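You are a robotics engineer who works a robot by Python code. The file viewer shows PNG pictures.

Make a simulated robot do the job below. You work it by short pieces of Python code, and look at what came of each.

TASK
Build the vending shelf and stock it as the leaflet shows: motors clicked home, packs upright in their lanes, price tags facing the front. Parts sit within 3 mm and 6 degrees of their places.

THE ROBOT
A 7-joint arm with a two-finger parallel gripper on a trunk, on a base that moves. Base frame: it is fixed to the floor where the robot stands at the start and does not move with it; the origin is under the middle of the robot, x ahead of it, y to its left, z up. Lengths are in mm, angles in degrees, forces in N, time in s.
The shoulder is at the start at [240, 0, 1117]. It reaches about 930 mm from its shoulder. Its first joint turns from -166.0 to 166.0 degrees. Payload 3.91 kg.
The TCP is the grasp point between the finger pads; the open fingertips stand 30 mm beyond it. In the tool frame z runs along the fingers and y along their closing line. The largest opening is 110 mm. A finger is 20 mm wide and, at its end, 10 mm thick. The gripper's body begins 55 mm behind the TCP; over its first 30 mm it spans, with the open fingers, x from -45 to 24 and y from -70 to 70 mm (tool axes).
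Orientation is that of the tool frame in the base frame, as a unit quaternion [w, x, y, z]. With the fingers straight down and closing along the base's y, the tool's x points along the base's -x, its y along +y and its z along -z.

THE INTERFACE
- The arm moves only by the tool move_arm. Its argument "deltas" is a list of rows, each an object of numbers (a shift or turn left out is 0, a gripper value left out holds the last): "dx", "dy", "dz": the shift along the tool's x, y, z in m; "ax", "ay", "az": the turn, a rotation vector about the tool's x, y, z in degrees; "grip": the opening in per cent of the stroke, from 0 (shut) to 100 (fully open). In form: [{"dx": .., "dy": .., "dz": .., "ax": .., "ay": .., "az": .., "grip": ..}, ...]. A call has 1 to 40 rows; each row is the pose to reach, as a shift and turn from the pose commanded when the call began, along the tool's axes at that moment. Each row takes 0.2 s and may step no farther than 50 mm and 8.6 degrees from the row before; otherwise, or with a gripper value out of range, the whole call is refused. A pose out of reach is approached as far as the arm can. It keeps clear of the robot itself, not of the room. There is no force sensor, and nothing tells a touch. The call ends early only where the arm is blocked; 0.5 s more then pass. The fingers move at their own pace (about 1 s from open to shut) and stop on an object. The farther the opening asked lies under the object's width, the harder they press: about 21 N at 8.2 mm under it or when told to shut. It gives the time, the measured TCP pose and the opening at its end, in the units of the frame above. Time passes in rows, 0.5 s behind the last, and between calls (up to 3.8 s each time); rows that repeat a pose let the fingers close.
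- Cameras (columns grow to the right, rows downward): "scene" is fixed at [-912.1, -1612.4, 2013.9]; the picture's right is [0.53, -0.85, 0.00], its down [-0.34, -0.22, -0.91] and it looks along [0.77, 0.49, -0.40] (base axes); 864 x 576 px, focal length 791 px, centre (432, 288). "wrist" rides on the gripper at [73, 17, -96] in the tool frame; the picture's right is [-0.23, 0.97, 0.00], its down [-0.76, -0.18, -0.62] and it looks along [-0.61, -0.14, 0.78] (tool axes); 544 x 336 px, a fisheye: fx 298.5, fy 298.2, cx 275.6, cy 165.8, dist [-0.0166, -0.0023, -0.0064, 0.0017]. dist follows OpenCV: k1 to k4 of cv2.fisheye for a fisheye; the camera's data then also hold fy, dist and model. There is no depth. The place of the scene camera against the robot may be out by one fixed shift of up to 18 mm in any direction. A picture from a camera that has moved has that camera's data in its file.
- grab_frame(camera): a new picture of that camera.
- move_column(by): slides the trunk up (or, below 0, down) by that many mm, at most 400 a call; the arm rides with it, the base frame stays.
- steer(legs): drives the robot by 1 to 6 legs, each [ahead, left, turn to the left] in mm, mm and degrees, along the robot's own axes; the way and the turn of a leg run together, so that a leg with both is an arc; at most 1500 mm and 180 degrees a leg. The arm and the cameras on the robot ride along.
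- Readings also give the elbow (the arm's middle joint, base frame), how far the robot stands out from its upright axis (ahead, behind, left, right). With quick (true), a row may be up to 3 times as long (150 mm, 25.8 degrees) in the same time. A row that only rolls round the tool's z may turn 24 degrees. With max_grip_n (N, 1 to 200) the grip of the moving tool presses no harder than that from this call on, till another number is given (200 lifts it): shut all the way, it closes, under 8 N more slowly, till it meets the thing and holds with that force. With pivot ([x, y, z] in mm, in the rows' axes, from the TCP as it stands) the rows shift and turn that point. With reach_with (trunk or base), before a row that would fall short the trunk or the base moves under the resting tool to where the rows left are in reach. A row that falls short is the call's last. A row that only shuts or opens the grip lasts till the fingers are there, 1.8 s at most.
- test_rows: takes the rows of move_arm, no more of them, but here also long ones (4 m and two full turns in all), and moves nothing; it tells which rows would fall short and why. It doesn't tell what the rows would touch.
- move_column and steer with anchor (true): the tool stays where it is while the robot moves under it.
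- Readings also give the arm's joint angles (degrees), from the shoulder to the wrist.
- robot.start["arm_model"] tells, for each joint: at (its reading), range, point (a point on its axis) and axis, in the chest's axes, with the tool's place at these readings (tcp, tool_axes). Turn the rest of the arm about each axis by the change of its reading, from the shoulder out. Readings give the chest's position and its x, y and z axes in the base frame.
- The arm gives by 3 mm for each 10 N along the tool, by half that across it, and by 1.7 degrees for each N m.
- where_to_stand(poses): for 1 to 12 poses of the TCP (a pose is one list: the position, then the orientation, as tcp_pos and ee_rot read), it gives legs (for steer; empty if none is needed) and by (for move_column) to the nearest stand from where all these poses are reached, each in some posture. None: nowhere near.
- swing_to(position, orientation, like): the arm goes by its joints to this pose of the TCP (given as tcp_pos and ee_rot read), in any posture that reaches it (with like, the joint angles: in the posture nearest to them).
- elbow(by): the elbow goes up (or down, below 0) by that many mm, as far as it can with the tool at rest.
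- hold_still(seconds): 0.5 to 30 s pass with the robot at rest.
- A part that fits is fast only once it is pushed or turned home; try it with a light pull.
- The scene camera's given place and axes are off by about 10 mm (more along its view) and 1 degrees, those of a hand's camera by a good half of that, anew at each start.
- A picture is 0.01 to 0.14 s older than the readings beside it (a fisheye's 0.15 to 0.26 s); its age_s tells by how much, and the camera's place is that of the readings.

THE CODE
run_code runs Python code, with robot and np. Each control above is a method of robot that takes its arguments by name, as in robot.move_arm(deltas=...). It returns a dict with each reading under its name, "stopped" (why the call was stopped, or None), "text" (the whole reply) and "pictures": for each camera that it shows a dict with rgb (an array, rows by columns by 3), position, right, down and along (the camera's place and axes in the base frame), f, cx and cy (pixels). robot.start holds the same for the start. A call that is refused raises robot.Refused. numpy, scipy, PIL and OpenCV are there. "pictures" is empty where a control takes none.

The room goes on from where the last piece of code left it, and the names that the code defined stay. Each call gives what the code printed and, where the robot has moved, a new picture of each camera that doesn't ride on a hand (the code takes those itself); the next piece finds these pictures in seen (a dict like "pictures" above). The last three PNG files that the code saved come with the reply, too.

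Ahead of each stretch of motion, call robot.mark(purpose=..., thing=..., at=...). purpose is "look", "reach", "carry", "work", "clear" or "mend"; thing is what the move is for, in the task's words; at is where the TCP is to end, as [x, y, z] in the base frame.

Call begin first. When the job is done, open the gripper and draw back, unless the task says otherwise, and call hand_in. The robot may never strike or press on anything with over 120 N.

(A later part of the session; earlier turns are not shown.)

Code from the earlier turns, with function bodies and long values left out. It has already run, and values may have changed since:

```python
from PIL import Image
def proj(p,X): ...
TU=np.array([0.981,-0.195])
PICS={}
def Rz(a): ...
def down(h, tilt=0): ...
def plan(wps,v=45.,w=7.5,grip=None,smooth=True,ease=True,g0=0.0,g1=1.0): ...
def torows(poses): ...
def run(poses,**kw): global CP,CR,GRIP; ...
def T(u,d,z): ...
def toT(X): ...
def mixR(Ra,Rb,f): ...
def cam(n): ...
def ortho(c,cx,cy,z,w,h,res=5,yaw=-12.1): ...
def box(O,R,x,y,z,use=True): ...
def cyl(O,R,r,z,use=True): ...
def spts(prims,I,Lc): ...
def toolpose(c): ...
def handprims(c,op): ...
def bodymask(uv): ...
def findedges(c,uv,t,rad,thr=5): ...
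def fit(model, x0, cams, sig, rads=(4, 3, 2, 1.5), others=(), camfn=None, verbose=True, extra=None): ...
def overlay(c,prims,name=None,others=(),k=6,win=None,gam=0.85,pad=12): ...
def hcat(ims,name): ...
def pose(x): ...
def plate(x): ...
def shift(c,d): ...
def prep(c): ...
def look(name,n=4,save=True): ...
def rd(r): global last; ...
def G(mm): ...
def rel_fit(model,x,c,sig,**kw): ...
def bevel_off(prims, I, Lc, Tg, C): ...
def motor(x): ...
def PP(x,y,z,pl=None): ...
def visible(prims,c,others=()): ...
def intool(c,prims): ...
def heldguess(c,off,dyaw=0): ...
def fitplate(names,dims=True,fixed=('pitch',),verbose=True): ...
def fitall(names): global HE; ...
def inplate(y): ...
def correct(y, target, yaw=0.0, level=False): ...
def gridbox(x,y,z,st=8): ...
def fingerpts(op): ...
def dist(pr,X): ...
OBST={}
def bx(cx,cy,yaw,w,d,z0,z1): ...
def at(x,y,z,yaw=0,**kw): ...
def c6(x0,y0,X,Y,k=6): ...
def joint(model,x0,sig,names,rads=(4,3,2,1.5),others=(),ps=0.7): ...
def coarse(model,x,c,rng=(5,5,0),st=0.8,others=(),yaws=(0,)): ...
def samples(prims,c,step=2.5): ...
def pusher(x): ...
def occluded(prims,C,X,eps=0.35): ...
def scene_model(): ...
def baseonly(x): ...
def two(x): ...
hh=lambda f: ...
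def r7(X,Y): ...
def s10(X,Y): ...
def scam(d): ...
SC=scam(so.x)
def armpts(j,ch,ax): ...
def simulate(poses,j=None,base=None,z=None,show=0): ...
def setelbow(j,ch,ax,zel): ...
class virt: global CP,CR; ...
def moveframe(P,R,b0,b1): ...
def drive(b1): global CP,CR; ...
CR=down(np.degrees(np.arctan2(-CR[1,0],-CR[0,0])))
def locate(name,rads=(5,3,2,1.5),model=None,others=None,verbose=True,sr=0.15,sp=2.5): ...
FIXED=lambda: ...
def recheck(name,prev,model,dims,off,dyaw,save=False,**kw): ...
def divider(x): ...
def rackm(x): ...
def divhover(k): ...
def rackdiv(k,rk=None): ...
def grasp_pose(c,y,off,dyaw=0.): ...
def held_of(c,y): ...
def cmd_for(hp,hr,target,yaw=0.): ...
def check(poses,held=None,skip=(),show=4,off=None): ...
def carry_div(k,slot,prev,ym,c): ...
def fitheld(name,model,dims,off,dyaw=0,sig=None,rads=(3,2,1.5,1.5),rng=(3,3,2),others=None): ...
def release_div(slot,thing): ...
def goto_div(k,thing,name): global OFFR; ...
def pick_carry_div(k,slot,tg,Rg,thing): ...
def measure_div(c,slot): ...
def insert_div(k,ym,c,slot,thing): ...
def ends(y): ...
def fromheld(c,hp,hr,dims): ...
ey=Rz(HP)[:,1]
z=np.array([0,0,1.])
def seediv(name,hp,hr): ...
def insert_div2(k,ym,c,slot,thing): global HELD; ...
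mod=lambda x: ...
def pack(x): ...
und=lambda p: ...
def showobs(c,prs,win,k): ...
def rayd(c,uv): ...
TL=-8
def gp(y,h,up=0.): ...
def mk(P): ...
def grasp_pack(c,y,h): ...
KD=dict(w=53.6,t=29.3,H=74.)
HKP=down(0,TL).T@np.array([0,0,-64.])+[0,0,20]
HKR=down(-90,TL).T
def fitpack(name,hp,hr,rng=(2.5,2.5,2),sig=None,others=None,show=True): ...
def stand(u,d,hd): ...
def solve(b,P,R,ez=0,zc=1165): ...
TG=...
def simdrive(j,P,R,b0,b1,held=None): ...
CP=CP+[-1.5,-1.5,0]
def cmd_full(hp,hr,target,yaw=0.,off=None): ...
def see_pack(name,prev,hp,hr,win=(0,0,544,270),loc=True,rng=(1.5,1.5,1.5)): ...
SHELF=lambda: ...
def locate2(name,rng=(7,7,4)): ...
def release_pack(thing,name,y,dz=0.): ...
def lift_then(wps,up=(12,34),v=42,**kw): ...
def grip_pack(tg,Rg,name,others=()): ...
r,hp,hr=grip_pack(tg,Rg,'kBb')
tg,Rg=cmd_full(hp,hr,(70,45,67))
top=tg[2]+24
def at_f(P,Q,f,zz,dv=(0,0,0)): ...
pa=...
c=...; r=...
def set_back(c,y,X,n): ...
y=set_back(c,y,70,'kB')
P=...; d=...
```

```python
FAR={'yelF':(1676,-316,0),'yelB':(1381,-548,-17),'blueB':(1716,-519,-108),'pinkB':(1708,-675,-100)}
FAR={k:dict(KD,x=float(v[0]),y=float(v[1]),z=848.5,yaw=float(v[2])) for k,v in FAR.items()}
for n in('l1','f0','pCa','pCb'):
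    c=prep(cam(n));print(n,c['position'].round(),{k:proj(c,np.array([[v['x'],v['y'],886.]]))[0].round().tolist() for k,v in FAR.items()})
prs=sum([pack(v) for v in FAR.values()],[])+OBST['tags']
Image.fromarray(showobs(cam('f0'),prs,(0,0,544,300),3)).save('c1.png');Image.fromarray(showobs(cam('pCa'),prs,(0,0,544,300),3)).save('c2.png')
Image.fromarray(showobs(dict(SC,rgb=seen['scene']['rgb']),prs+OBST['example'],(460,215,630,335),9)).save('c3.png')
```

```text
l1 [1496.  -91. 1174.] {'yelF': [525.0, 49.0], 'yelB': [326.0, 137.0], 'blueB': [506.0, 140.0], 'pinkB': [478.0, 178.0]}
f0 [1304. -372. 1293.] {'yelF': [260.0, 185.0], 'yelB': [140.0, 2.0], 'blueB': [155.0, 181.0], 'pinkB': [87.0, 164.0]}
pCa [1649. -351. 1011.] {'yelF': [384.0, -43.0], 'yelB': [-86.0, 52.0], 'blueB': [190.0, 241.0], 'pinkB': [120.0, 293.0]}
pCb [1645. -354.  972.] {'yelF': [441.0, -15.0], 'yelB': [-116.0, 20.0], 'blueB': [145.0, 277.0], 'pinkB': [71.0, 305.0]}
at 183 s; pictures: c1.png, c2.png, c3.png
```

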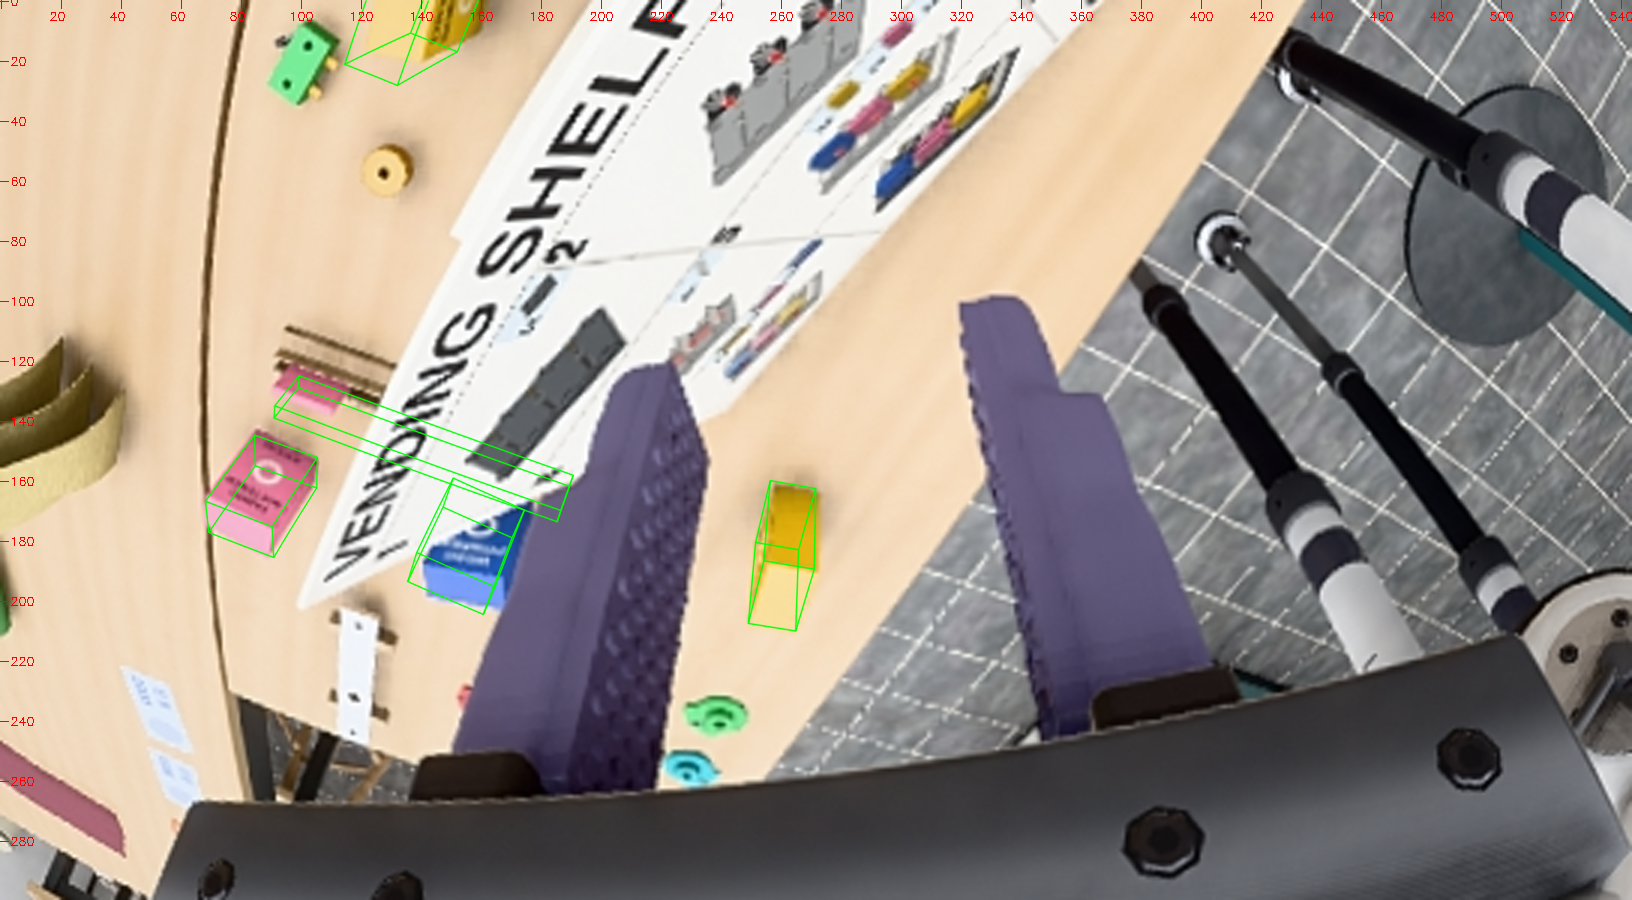

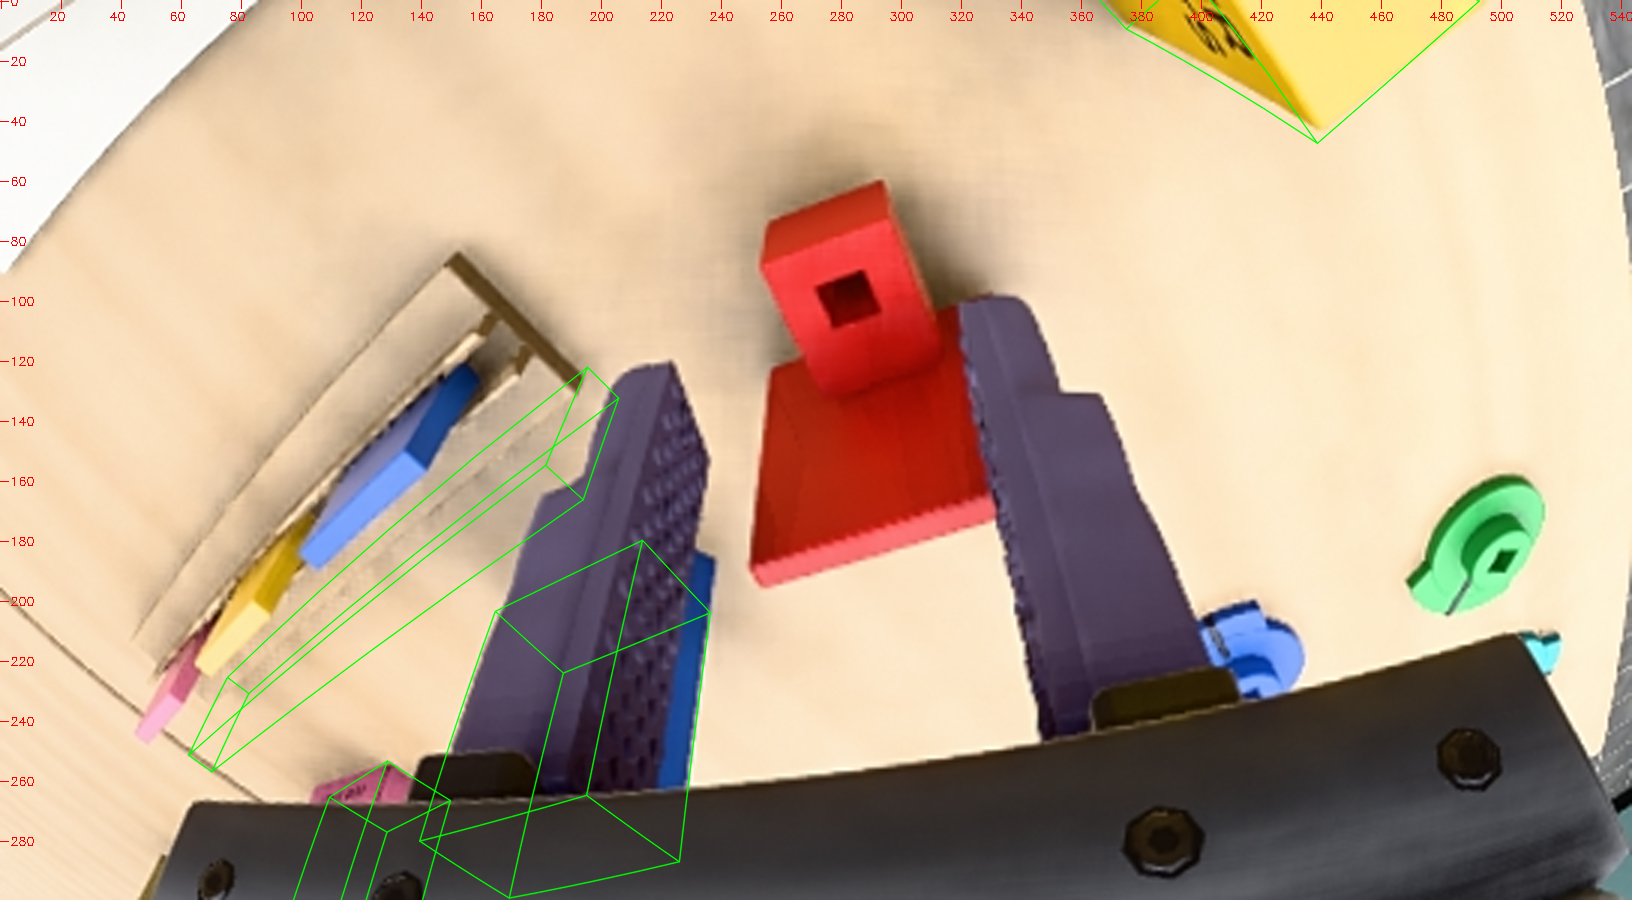

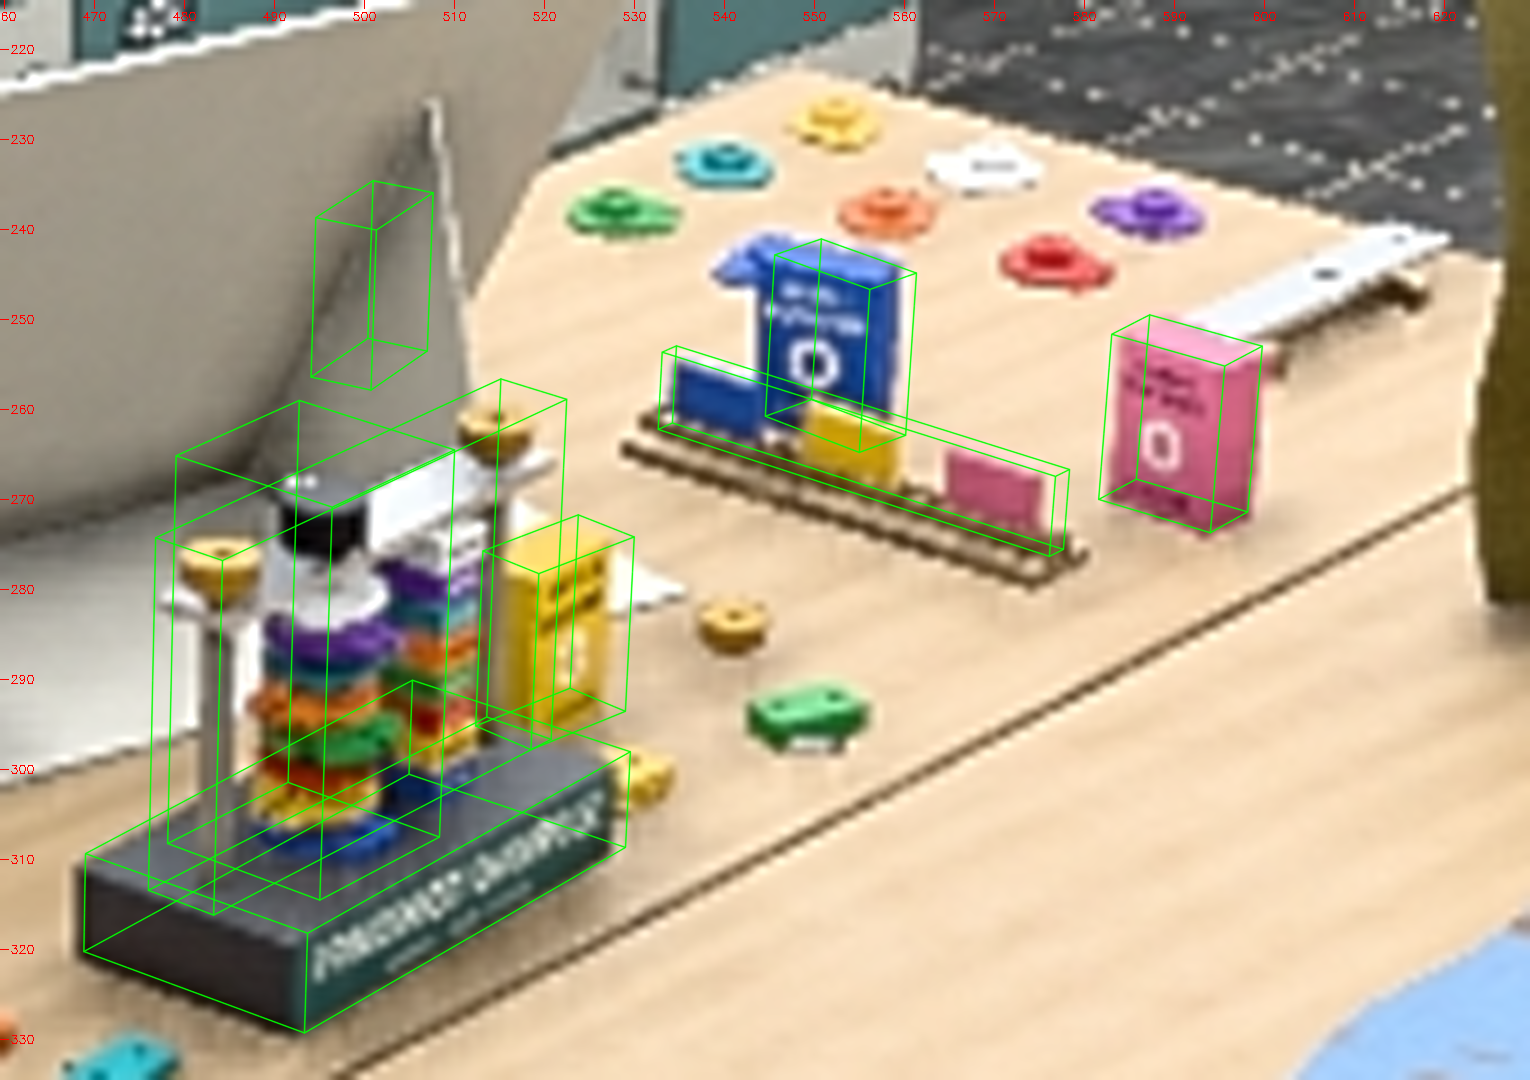

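```python
FAR['yelF'].update(x=1675.,y=-314.)
b0=np.array(last['robot x, y, heading']);N2=stand(985,-192,b0[2])
hov,Rh=gp(FAR['yelF'],-90,62);pre,Rpre=moveframe(hov,Rh,N2,b0);P=CP.copy();print(toT(P),toT(pre))
pa=lift_then([(P+z*58+TU.tolist().__add__([0])*np.array(8),None),(T(600,62,1020),mixR(CR,Rpre,.2)),(T(800,50,1020),mixR(CR,Rpre,.6)),(pre,Rpre)],v=45,grip=G(70),g0=0.15,g1=0.6)
d=check(pa,show=6);j=simulate(pa,show=4);d2=simdrive(j,pre,Rpre,b0,N2)
print(check(pa[3:],skip=('blue pack (back row)','pink pack (back row)','div105','div35','puL','puM')))
```

```text
[492.5  92.5 944.9] [1021.8   51.7  994.3]
clear [(('blue pack (back row)', 'fing'), (1.0, 0)), (('pink pack (back row)', 'fing'), (4.8, 1)), (('div105', 'fing'), (9.6, 0)), (('div35', 'fing'), (10.0, 0)), (('puL', 'fing'), (11.0, 0)), (('puM', 'fing'), (12.9, 0))]
0 [492.5  92.5 956.9] [ -9.9  90.5  91.  108.9  80.9  88.1  87.8] elb [ 854.6  114.5 1166.6]
4 [ 575.7   68.2 1019.2] [-23.7  94.6  83.3 122.1  73.7  92.2  85.3] elb [ 937.9   88.7 1196.9]
8 [ 745.4   51.1 1020. ] [-54.9  92.2  79.9 136.5  72.6  96.3  97.2] elb [1090.   -32.2 1184. ]
12 [ 916.2   48.8 1011.4] [-82.8  89.2  80.6 133.8  77.1 101.9 123.7] elb [1154.8 -193.9 1164.4]
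15 [1021.8   51.7  994.3] [-92.5  87.6  83.3 124.5  83.1 103.1 141. ] elb [1157.7 -254.9 1153.3]
arm clear (48, 'leaflet', 0) err 0.0 jmin [-92.5  87.6  79.3 108.8  72.6  88.1  85.3] jmax [ -9.9  94.6  91.  137.3  83.1 103.1 141. ]
drive arm clear (154, 'leaflet', np.float64(0.6))
clear [(('yelF', 'fing'), (41.2, 9)), (('leaflet', 'body'), (91.6, 6)), (('leaflet', 'fing'), (103.7, 6)), (('yelF', 'body'), (120.5, 5))]
clear [(('shelf', 'fing'), (61.5, 0)), (('leaflet', 'body'), (63.7, 6)), (('leaflet', 'fing'), (70.7, 6)), (('div-35', 'fing'), (84.3, 0))]
61.5
at 183 s; pictures: none, as the robot has not moved
```

```python
robot.mark(purpose='reach',thing='yellow pack (back row)',at=(hov-z*62).round().tolist())
r=run(pa);e0=np.array(r['tcp_pos'])-CP
r=drive(N2);CP=CP+(np.array(r['tcp_pos'])-CP-e0)*0.6
c=look('kYa',save=False)
x=coarse(pack,FAR['yelF'],c,(12,12,4),1.0,yaws=(-4,-2,0,2,4));y=rel_fit(pack,x,c,dict(x=2,y=2,z=2,yaw=2),rads=(3,2,1.5))
tg,Rg=grasp_pack(c,y,y['yaw']-90);print(tg-CP);overlay(c,pack(y)+pack(FAR['blueB']),'c1',k=3,win=(0,0,544,270))
```

```text
t 187.1 stop None tcp [1501.0, -228.6, 991.7] op 69.3 j [-93.2, 94.2, 87.0, 124.9, 79.8, 96.1, 142.4] elb [1695.3, 48.7, 1187.6] base [1368.1, 343.8, -96.1] chz 1163.5
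rows 16 err [-1.9  0.3 -2.6] [-0.13, 0.29, -0.71]
t 189.2 stop None tcp [1669.8, -317.5, 991.4] op 69.3 j [-93.3, 94.2, 87.0, 124.8, 79.7, 96.1, 142.0] elb [1864.7, -38.1, 1192.1] base [1536.8, 251.6, -96.3] chz 1163.1
pred-read [-0.2 -4.1  2.9] [0.21, -0.33, -0.14]
kYa noise 7.0 camtool-cmd [0.52, 1.52, -2.34] [-0.17, 0.36, -0.01]
n 192 mad px 0.19 inl 0.96 x=1675.73(0.04) y=-314.38(0.06) z=849.11(0.23) yaw=-2.90(0.17)
 in tool frame [-16.02, 5.27, 141.78]
[  4.2   0.6 -58.9]
at 189 s; pictures: scene, c1.png
```

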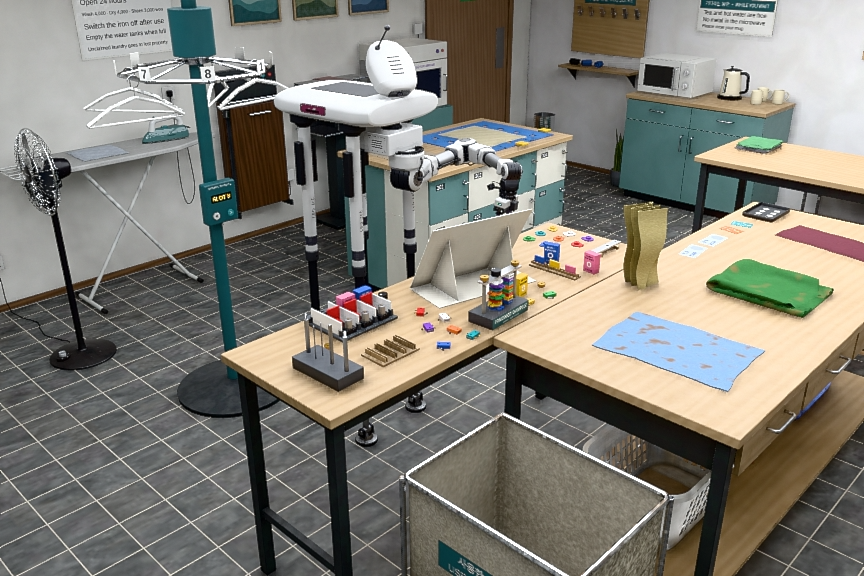

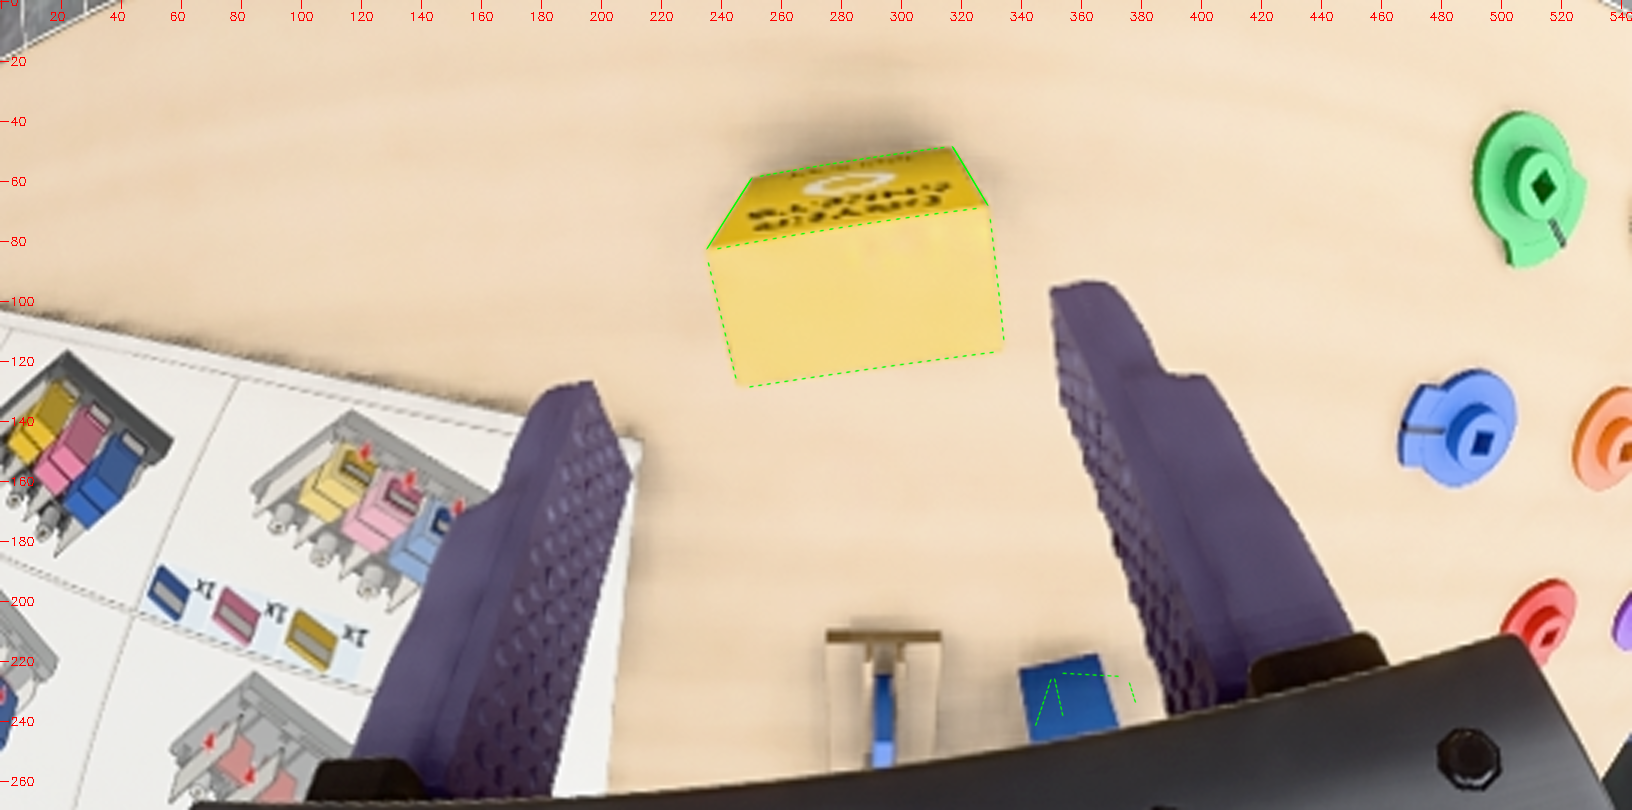

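```python
r,hp,hr=grip_pack(tg,Rg,'kYb');OBST.pop('yelF',None)
tg,Rg=cmd_full(hp,hr,(-70,46,70));P=CP.copy();top=tg[2]+24
pa=plan([(P+z*30,None),(T(1130,88,top-25),mixR(CR,Rg,.15)),(T(950,80,top),mixR(CR,Rg,.4)),(T(700,72,top+4),mixR(CR,Rg,.7)),(T(450,78,top),Rg),(at_f(tg,P,.015,top-3,ey*2),Rg),(tg,Rg)],v=46)
d=check(pa,PICS['kYb']['held'],show=6);simulate(pa)
t=robot.test_rows(deltas=torows(pa));print(t['text'][:300])
if d>6 and 50<r['opening']<55 and 'every row' in t['text']:
    robot.mark(purpose='carry',thing='yellow pack (back row)',at=(tg-z*70).round().tolist())
    r=run(pa);c,y=see_pack('kYc','kYb',hp,hr)
```

```text
t 191.4 stop None tcp [1676.2, -316.8, 933.5] op 51.8 j [-93.1, 90.7, 94.6, 124.8, 87.4, 92.5, 144.9] elb [1866.9, -41.9, 1165.0] base [1537.2, 251.4, -96.3] chz 1161.5
rows 6 err [ 1.1  1.9 -2.8] [0.1, 0.39, 0.13]
kYb noise 2.8 camtool-cmd [1.99, 2.3, -2.52] [-0.01, 0.32, 0.02]
n 219 mad px 0.18 inl 0.78 x=1676.90(0.06) y=-315.12(0.06) z=847.59(0.13) yaw=-1.88(0.10) rx=-0.29(0.06) ry=0.07(0.07)
 in tool frame [-11.0, -0.28, 85.45]
 in plate [787.12, 37.86, -13.5] [10.17, 0.07, -0.29]
clear [(('puR', 'held'), (11.3, 21)), (('pink pack (back row)', 'held'), (13.6, 21)), (('blue pack (back row)', 'held'), (19.9, 18)), (('puM', 'held'), (21.2, 21)), (('div-35', 'held'), (23.0, 21)), (('div-105', 'held'), (23.0, 21))]
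arm clear (102, 'leaflet', 18) err 0.0 jmin [-92.8  92.6  78.1  38.4  63.3  81.2  76.6] jmax [ 50.4 109.  101.  140.7  84.2  96.4 144.6]
every row is in reach
t 196.2 stop None tcp [837.9, -130.9, 1019.1] op 52.1 j [49.6, 97.8, 97.1, 39.8, 71.5, 92.1, 96.9] elb [1195.7, -156.5, 1206.6] base [1537.2, 251.3, -96.3] chz 1161.3
rows 22 err [-0.4  1.2  2.9] [-0.24, 0.39, 0.28]
kYc noise 9.0 camtool-cmd [0.99, 0.23, 3.68] [-0.25, 0.5, 0.19]
n 1314 mad px 0.26 inl 0.83 c0=4.39(0.17) c1=0.89(0.13) c2=2.31(0.09) c3=0.03(0.03) c4=-0.06(0.04) c5=0.04(0.02)
 tool-cmd [5.53, 1.15, 5.94] [-0.22, 0.43, 0.23]
n 200 mad px 0.2 inl 0.77 x=843.61(0.06) y=-129.61(0.06) z=935.91(0.14) yaw=-10.97(0.10) rx=-0.15(0.06) ry=0.07(0.07)
 in tool frame [-10.97, -0.1, 85.56]
 in plate [-66.54, 45.32, 74.82] [1.08, 0.07, -0.15]
at 196 s; pictures: scene, c1.png
```

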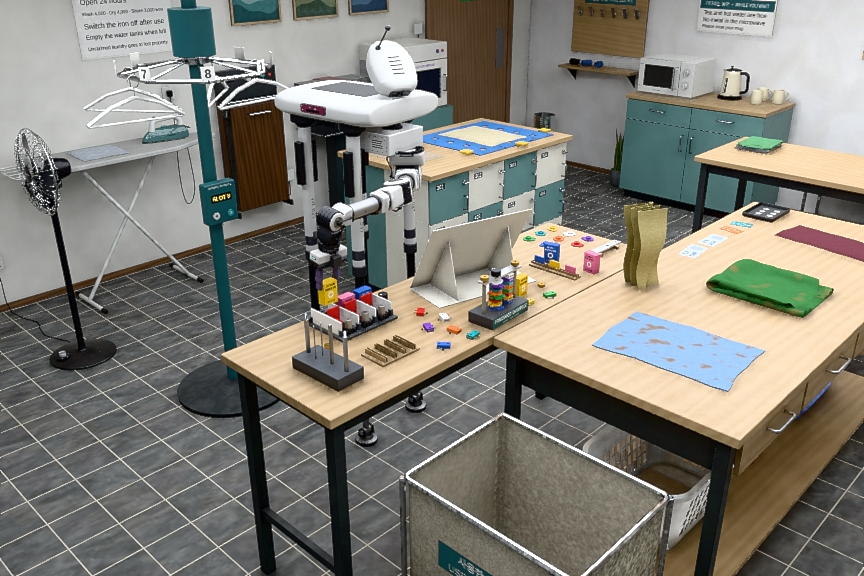

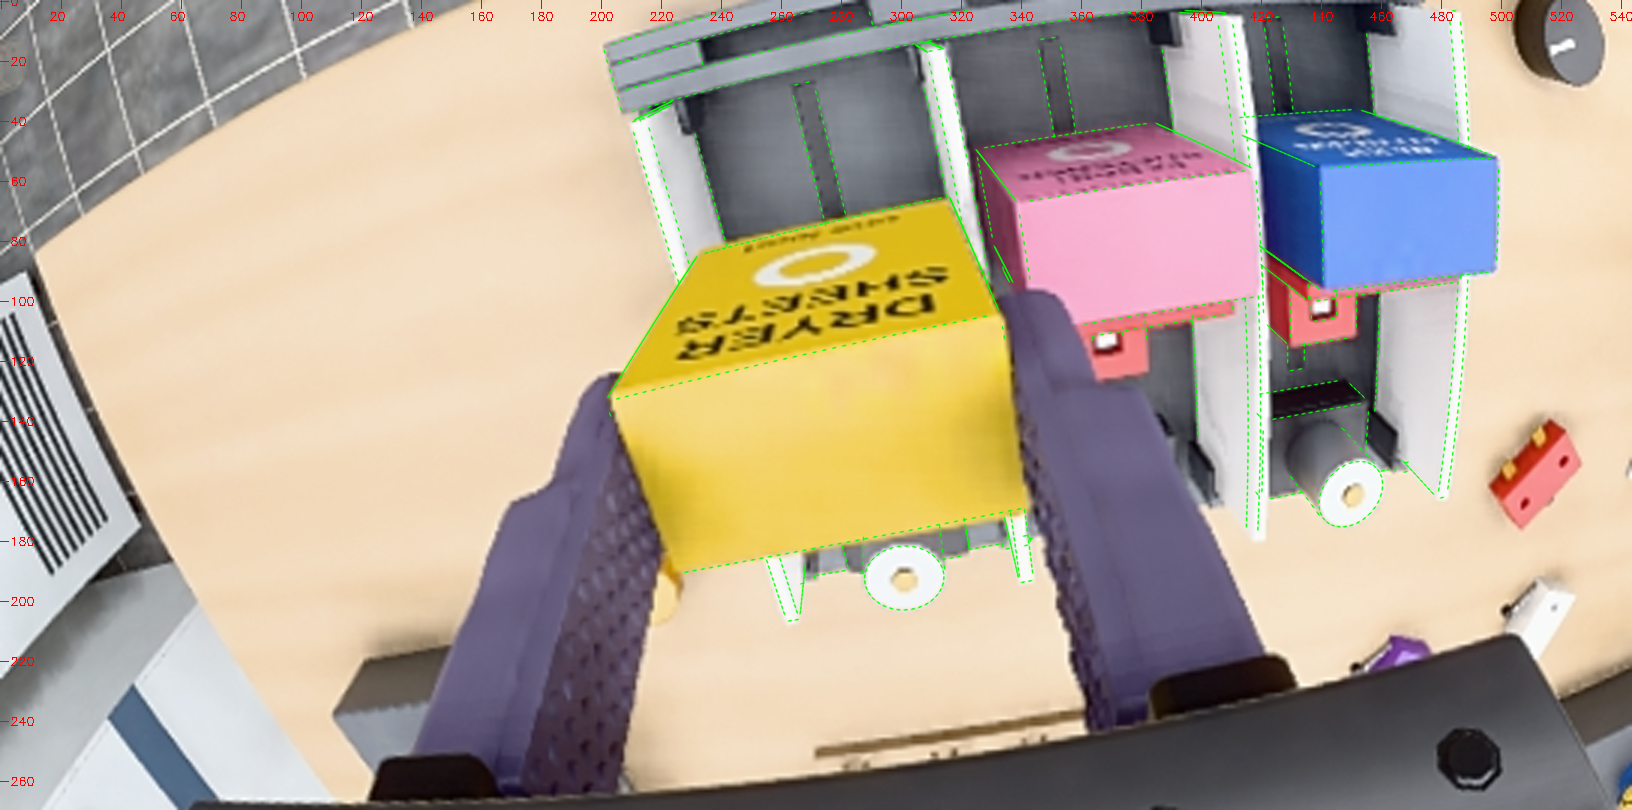

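```python
def set_back(c,y,X,n):
    hp,hr=held_of(c,y)
    P1,R1=correct(y,(X,44.5,54),level=True);P2,_=correct(y,(X,42.2,6),level=True)
    r=run(plan([(P1,R1),(P2,R1)],v=20));c,y=see_pack(n+'e',n+'c',hp,hr);p,e=inplate(y)
    if abs(p[2]-6)>4 or np.abs(e).max()>1.5: return None
    P1,R1=correct(y,(X,41.1,2.5),level=True);P2=P1-z*4
    r=run([(P1,R1,None),(P2,R1,None)]);c,y=see_pack(n+'f',n+'e',hp,hr);return y
y=set_back(c,y,-70,'kY')
```

```text
t 197.6 stop None tcp [833.7, -135.4, 949.5] op 52.1 j [51.0, 92.1, 98.7, 36.9, 73.5, 87.9, 100.1] elb [1187.8, -151.6, 1169.6] base [1537.2, 251.4, -96.3] chz 1161.3
rows 5 err [-0.4 -0.9  2.1] [-0.07, 0.21, 0.29]
kYe noise 6.2 camtool-cmd [0.66, -0.03, 4.29] [-0.11, 0.22, 0.21]
n 1309 mad px 0.33 inl 0.7 c0=2.75(0.09) c1=-0.21(0.07) c2=-0.38(0.06) c3=-0.02(0.02) c4=0.14(0.03) c5=0.13(0.01)
 tool-cmd [3.3, -0.35, 4.0] [-0.14, 0.36, 0.34]
n 193 mad px 0.17 inl 0.78 x=837.01(0.06) y=-133.31(0.06) z=864.98(0.14) yaw=-12.03(0.10) rx=-0.06(0.07) ry=0.24(0.07)
 in tool frame [-11.21, -0.5, 85.69]
 in plate [-72.22, 40.32, 3.89] [0.02, 0.24, -0.06]
t 198.6 stop None tcp [836.3, -134.3, 947.1] op 52.3 j [50.4, 91.9, 98.8, 38.1, 73.7, 87.5, 99.6] elb [1188.9, -157.6, 1166.7] base [1537.2, 251.4, -96.3] chz 1161.4
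rows 2 err [ 0.2 -0.1  5.1] [-0.26, 0.32, 0.29]
kYf noise 6.5 camtool-cmd [1.34, -1.4, 5.09] [-0.33, 0.5, 0.23]
n 1282 mad px 0.3 inl 0.74 c0=2.54(0.08) c1=0.89(0.06) c2=-0.81(0.05) c3=-0.05(0.02) c4=0.16(0.03) c5=0.10(0.01)
 tool-cmd [3.71, -0.63, 4.4] [-0.38, 0.65, 0.33]
n 201 mad px 0.17 inl 0.78 x=839.31(0.06) y=-133.58(0.06) z=860.10(0.13) yaw=-12.10(0.11) rx=-0.23(0.07) ry=0.27(0.07)
 in tool frame [-11.12, -0.54, 85.57]
 in plate [-69.91, 40.54, -0.99] [-0.05, 0.27, -0.23]
at 199 s; pictures: scene, c1.png
```

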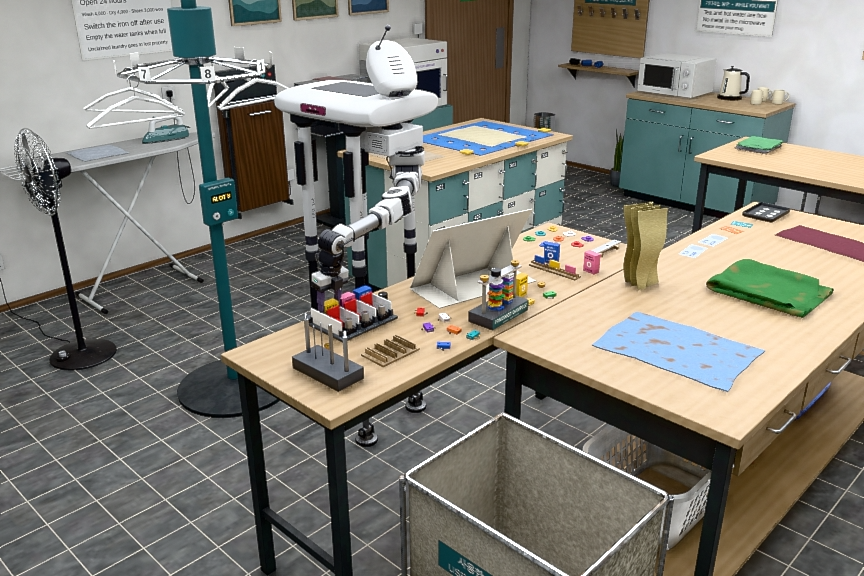

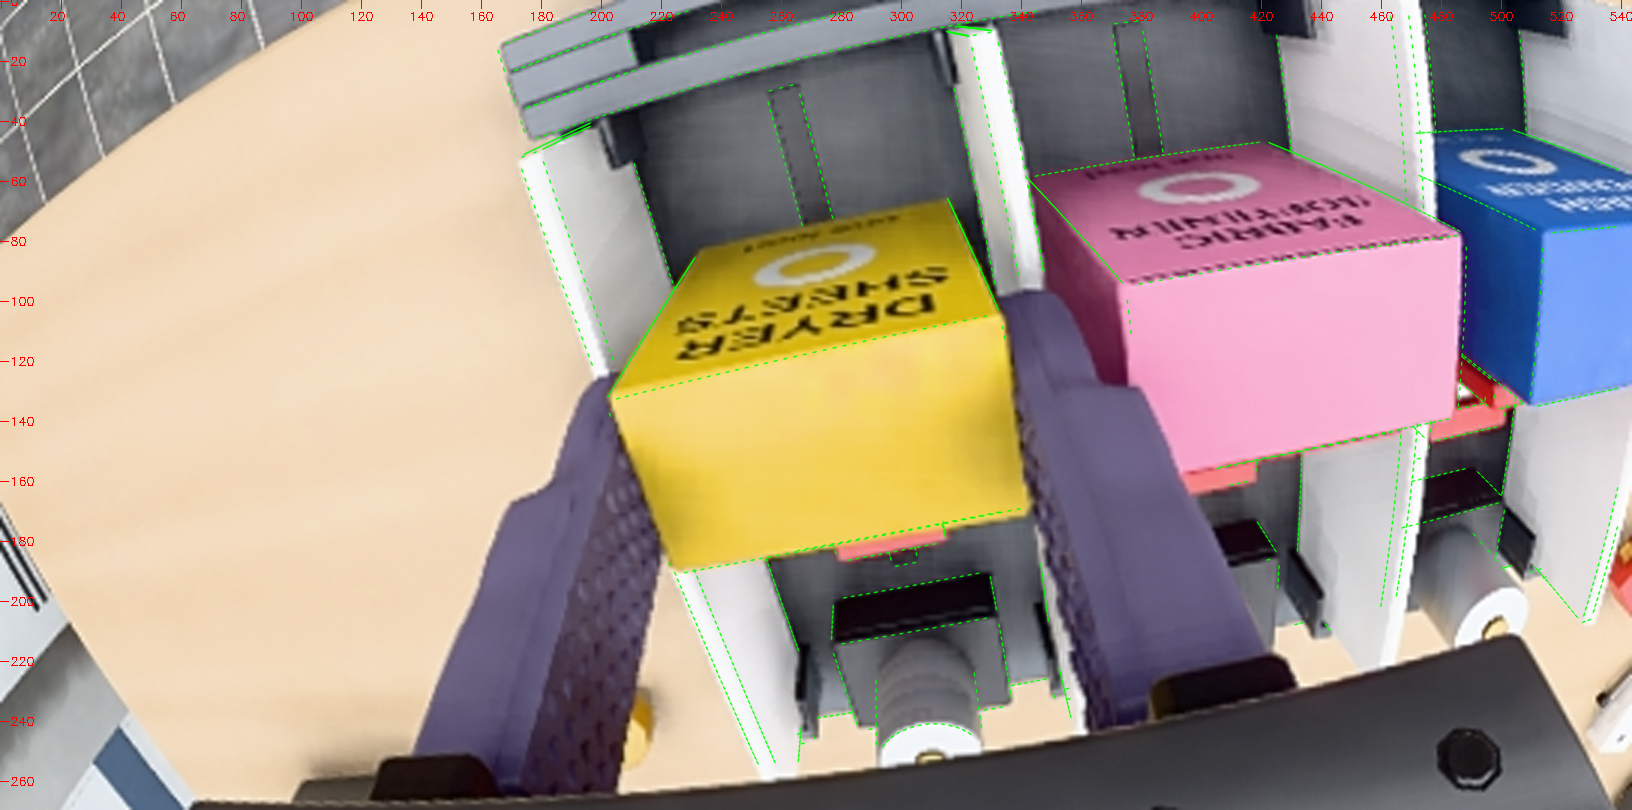

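```python
p,e=release_pack('yellow pack (back row)','kYg',y,1.0)
OFF=np.array([3.6,-0.3,3.5])
FAR['blueB'].update(x=1709.,y=-516.);OBST['blueB']=pack(FAR['blueB'])
OBST['tags']=[box(np.array([1640,-548,848.5]),Rz(-102),(-105,105),(-5,5),(0,36),False)]
hov,Rh=gp(FAR['blueB'],162,40);hov-=np.array([1,2,-2.5]);P=CP.copy()
pa=lift_then([(P+z*56+np.r_[TU,0]*10,None),(T(600,75,1020),down(-120,TL)),(T(950,78,1030),down(-155,TL)),(T(1190,140,1030),down(-183,TL)),(at_f(hov,T(1190,140,0),.12,hov[2]+24),Rh),(hov,Rh)],v=46,grip=G(70),g0=0.1,g1=0.4)
d=check(pa,show=3);d2=check(pa[3:],skip=[k for k in OBST if 'back row' in k or k[:2] in('di','pu','sh','mo')]);j=simulate(pa)
t=robot.test_rows(deltas=torows(pa));print(t['text'][:300])
if d>0.8 and d2>12 and 'every row' in t['text'] and abs(p[0]+70)<2:
    robot.mark(purpose='reach',thing='blue pack (front row)',at=(hov-z*40).round().tolist());r=run(pa);c=look('kCa')
    x=coarse(pack,FAR['blueB'],c,(12,12,4),1.0,yaws=(-6,-4,-2,0,2,4,6));y=rel_fit(pack,x,c,dict(x=2,y=2,z=2,yaw=2),rads=(3,2,1.5))
    tg,Rg=grasp_pack(c,y,y['yaw']+270);print(tg-CP);overlay(c,pack(y),'c1',k=4)
```

```text
t 199.3 stop None tcp [835.9, -134.1, 945.1] op 58.9 j [50.4, 91.8, 98.9, 38.3, 73.7, 87.3, 99.4] elb [1192.2, -156.6, 1169.7] base [1537.2, 251.4, -96.3] chz 1161.3
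rows 1 err [-0.2  0.1  2.1] [-0.32, 0.42, 0.21]
kYg noise 3.0 camtool-cmd [-0.41, 0.58, 2.04] [-0.37, 0.54, 0.15]
n 1219 mad px 0.27 inl 0.8 c0=2.52(0.07) c1=0.04(0.07) c2=-1.42(0.05) c3=-0.06(0.03) c4=-0.17(0.02) c5=0.22(0.01)
 tool-cmd [2.58, 0.4, 0.59] [-0.43, 0.37, 0.36]
n 267 mad px 0.28 inl 0.77 x=839.36(0.06) y=-133.21(0.05) z=860.56(0.09) yaw=-12.92(0.09) rx=-0.43(0.06) ry=0.22(0.06)
yellow pack (back row) [-69.9  40.9  -0.5] [-0.9  0.2 -0.4]
clear [(('yellow pack (back row)', 'fing'), (1.4, 0)), (('pink pack (back row)', 'fing'), (3.2, 0)), (('puM', 'fing'), (10.0, 0))]
clear [(('blueB', 'fing'), (25.6, 23)), (('leaflet', 'body'), (28.6, 6)), (('leaflet', 'fing'), (38.5, 7)), (('tags', 'fing'), (77.6, 23))]
arm clear (77, 'leaflet', 5) err 326.9 jmin [-85.4  80.3  72.   36.6  69.3  76.4  92.1] jmax [ 51.  105.8  99.8 143.2  90.  115.  172. ]
would fall short: row 19, 20, 21, 22, 23, 24, 25, 26, 27 (row 19: joint 6, 7 at its end (1 is at the shoulder); short by 30.0 mm and 3.0 degrees; another posture of the arm reaches the last pose; with reach_with the robot looks for a place from which the rows are in reach)
at 199 s; pictures: scene
```

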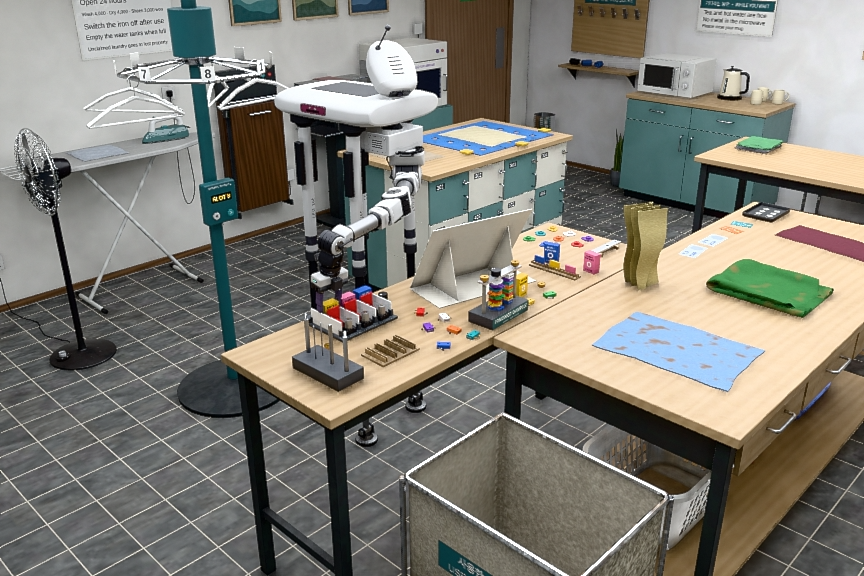

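```python
hov,Rh=gp(FAR['blueB'],-18,40);hov-=np.array([1,2,-2.5]);P=CP.copy();OFF=np.array([3.0,0.2,1.5])
pa=lift_then([(P+z*56+np.r_[TU,0]*10,None),(T(600,66,1020),down(-95,TL)),(T(950,76,1030),down(-70,TL)),(T(1200,140,1025),down(-35,TL)),(at_f(hov,T(1200,140,0),.12,hov[2]+24),Rh),(hov,Rh)],v=46,grip=G(70),g0=0.1,g1=0.4)
SK=lambda:[k for k in OBST if ' row' in k or 'tag ' in k or k[:2] in('di','pu','sh','mo')]
d=check(pa,show=3);d2=check(pa[3:],skip=SK());j=simulate(pa)
t=robot.test_rows(deltas=torows(pa));print(t['text'][:300])
if d>0.8 and d2>20 and 'every row' in t['text']:
    robot.mark(purpose='reach',thing='blue pack (front row)',at=(hov-z*40).round().tolist());r=run(pa);c=look('kCa')
    x=coarse(pack,FAR['blueB'],c,(12,12,4),1.0,yaws=(-6,-4,-2,0,2,4,6));y=rel_fit(pack,x,c,dict(x=2,y=2,z=2,yaw=2),rads=(3,2,1.5))
    tg,Rg=grasp_pack(c,y,y['yaw']+90);print(tg-CP);overlay(c,pack(y),'c1',k=4)
```

```text
clear [(('yellow pack (back row)', 'fing'), (2.1, 0)), (('pink pack (back row)', 'fing'), (3.9, 0)), (('div-105', 'fing'), (8.1, 0))]
clear [(('blueB', 'fing'), (23.8, 23)), (('leaflet', 'body'), (43.9, 8)), (('leaflet', 'fing'), (52.9, 8)), (('tags', 'fing'), (76.3, 23))]
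arm clear (78, 'leaflet', 4) err 0.0 jmin [-92.   92.5  79.1  36.6  66.2  79.3  62.1] jmax [ 51.  106.   98.5 142.7  77.4  91.5 100.4]
every row is in reach
t 205.8 stop None tcp [1711.4, -518.6, 973.1] op 70.2 j [-70.6, 94.8, 93.3, 82.6, 76.5, 87.2, 90.4] elb [1818.6, -176.4, 1190.5] base [1537.2, 251.4, -96.3] chz 1161.8
rows 27 err [ 0.8  0.3 -1.7] [-0.05, 0.37, 0.01]
kCa noise 3.7 camtool-cmd [-0.63, 0.76, -1.56] [-0.09, 0.48, -0.18]
n 129 mad px 0.13 inl 0.85 x=1718.10(0.12) y=-510.88(0.07) z=846.25(0.29) yaw=-97.36(0.38)
 in tool frame [-23.99, 9.91, 124.79]
[ 10.9   6.9 -43.2]
at 206 s; pictures: scene, w.png, c1.png
```

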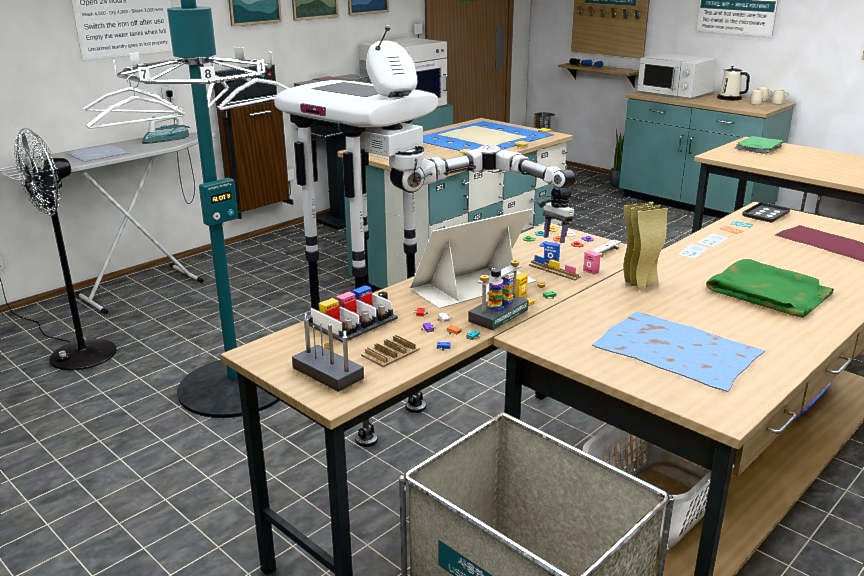

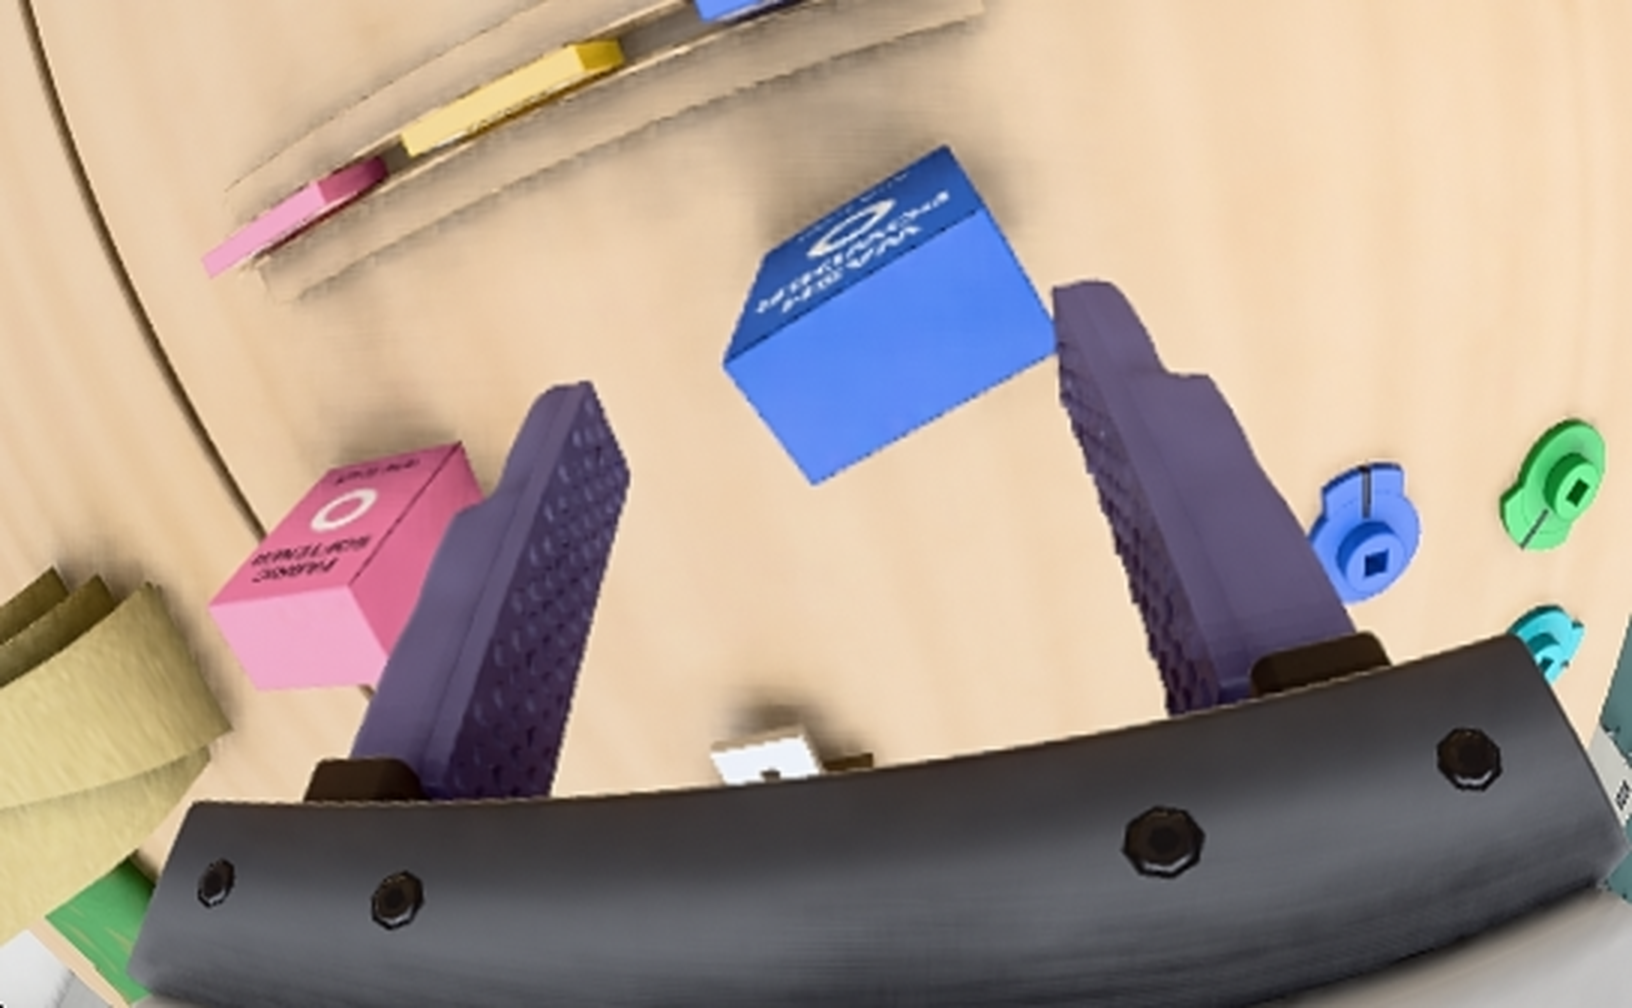

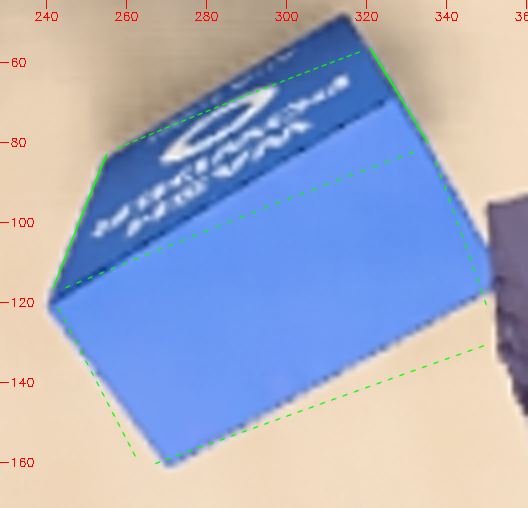

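```python
x=coarse(pack,dict(FAR['blueB'],x=1714.,y=-511.,yaw=-88.),c,(8,8,3),1.0,yaws=range(-10,11,2));y=rel_fit(pack,x,c,dict(x=2,y=2,z=2,yaw=2),rads=(3,2,1.5))
xp=coarse(pack,dict(FAR['pinkB'],z=y['z']),c,(14,14,0),1.0,yaws=range(-24,25,3));yp=fit(pack,xp,[c],dict(x=2,y=2,z=1,yaw=2),rads=(3,2,1.5))
tg,Rg=grasp_pack(c,y,y['yaw']+90);print(tg-CP);overlay(c,pack(y)+pack(yp),'c1',k=4)
```

```text
n 256 mad px 0.14 inl 0.98 x=1714.22(0.05) y=-509.01(0.03) z=848.89(0.13) yaw=-87.37(0.08)
 in tool frame [-19.37, 10.47, 122.8]
n 139 mad px 0.09 inl 0.99 x=1703.37(0.08) y=-674.19(0.46) z=848.97(0.39) yaw=-108.90(0.12)
[  7.    9.2 -40.5]
at 206 s; pictures: c1.png
```

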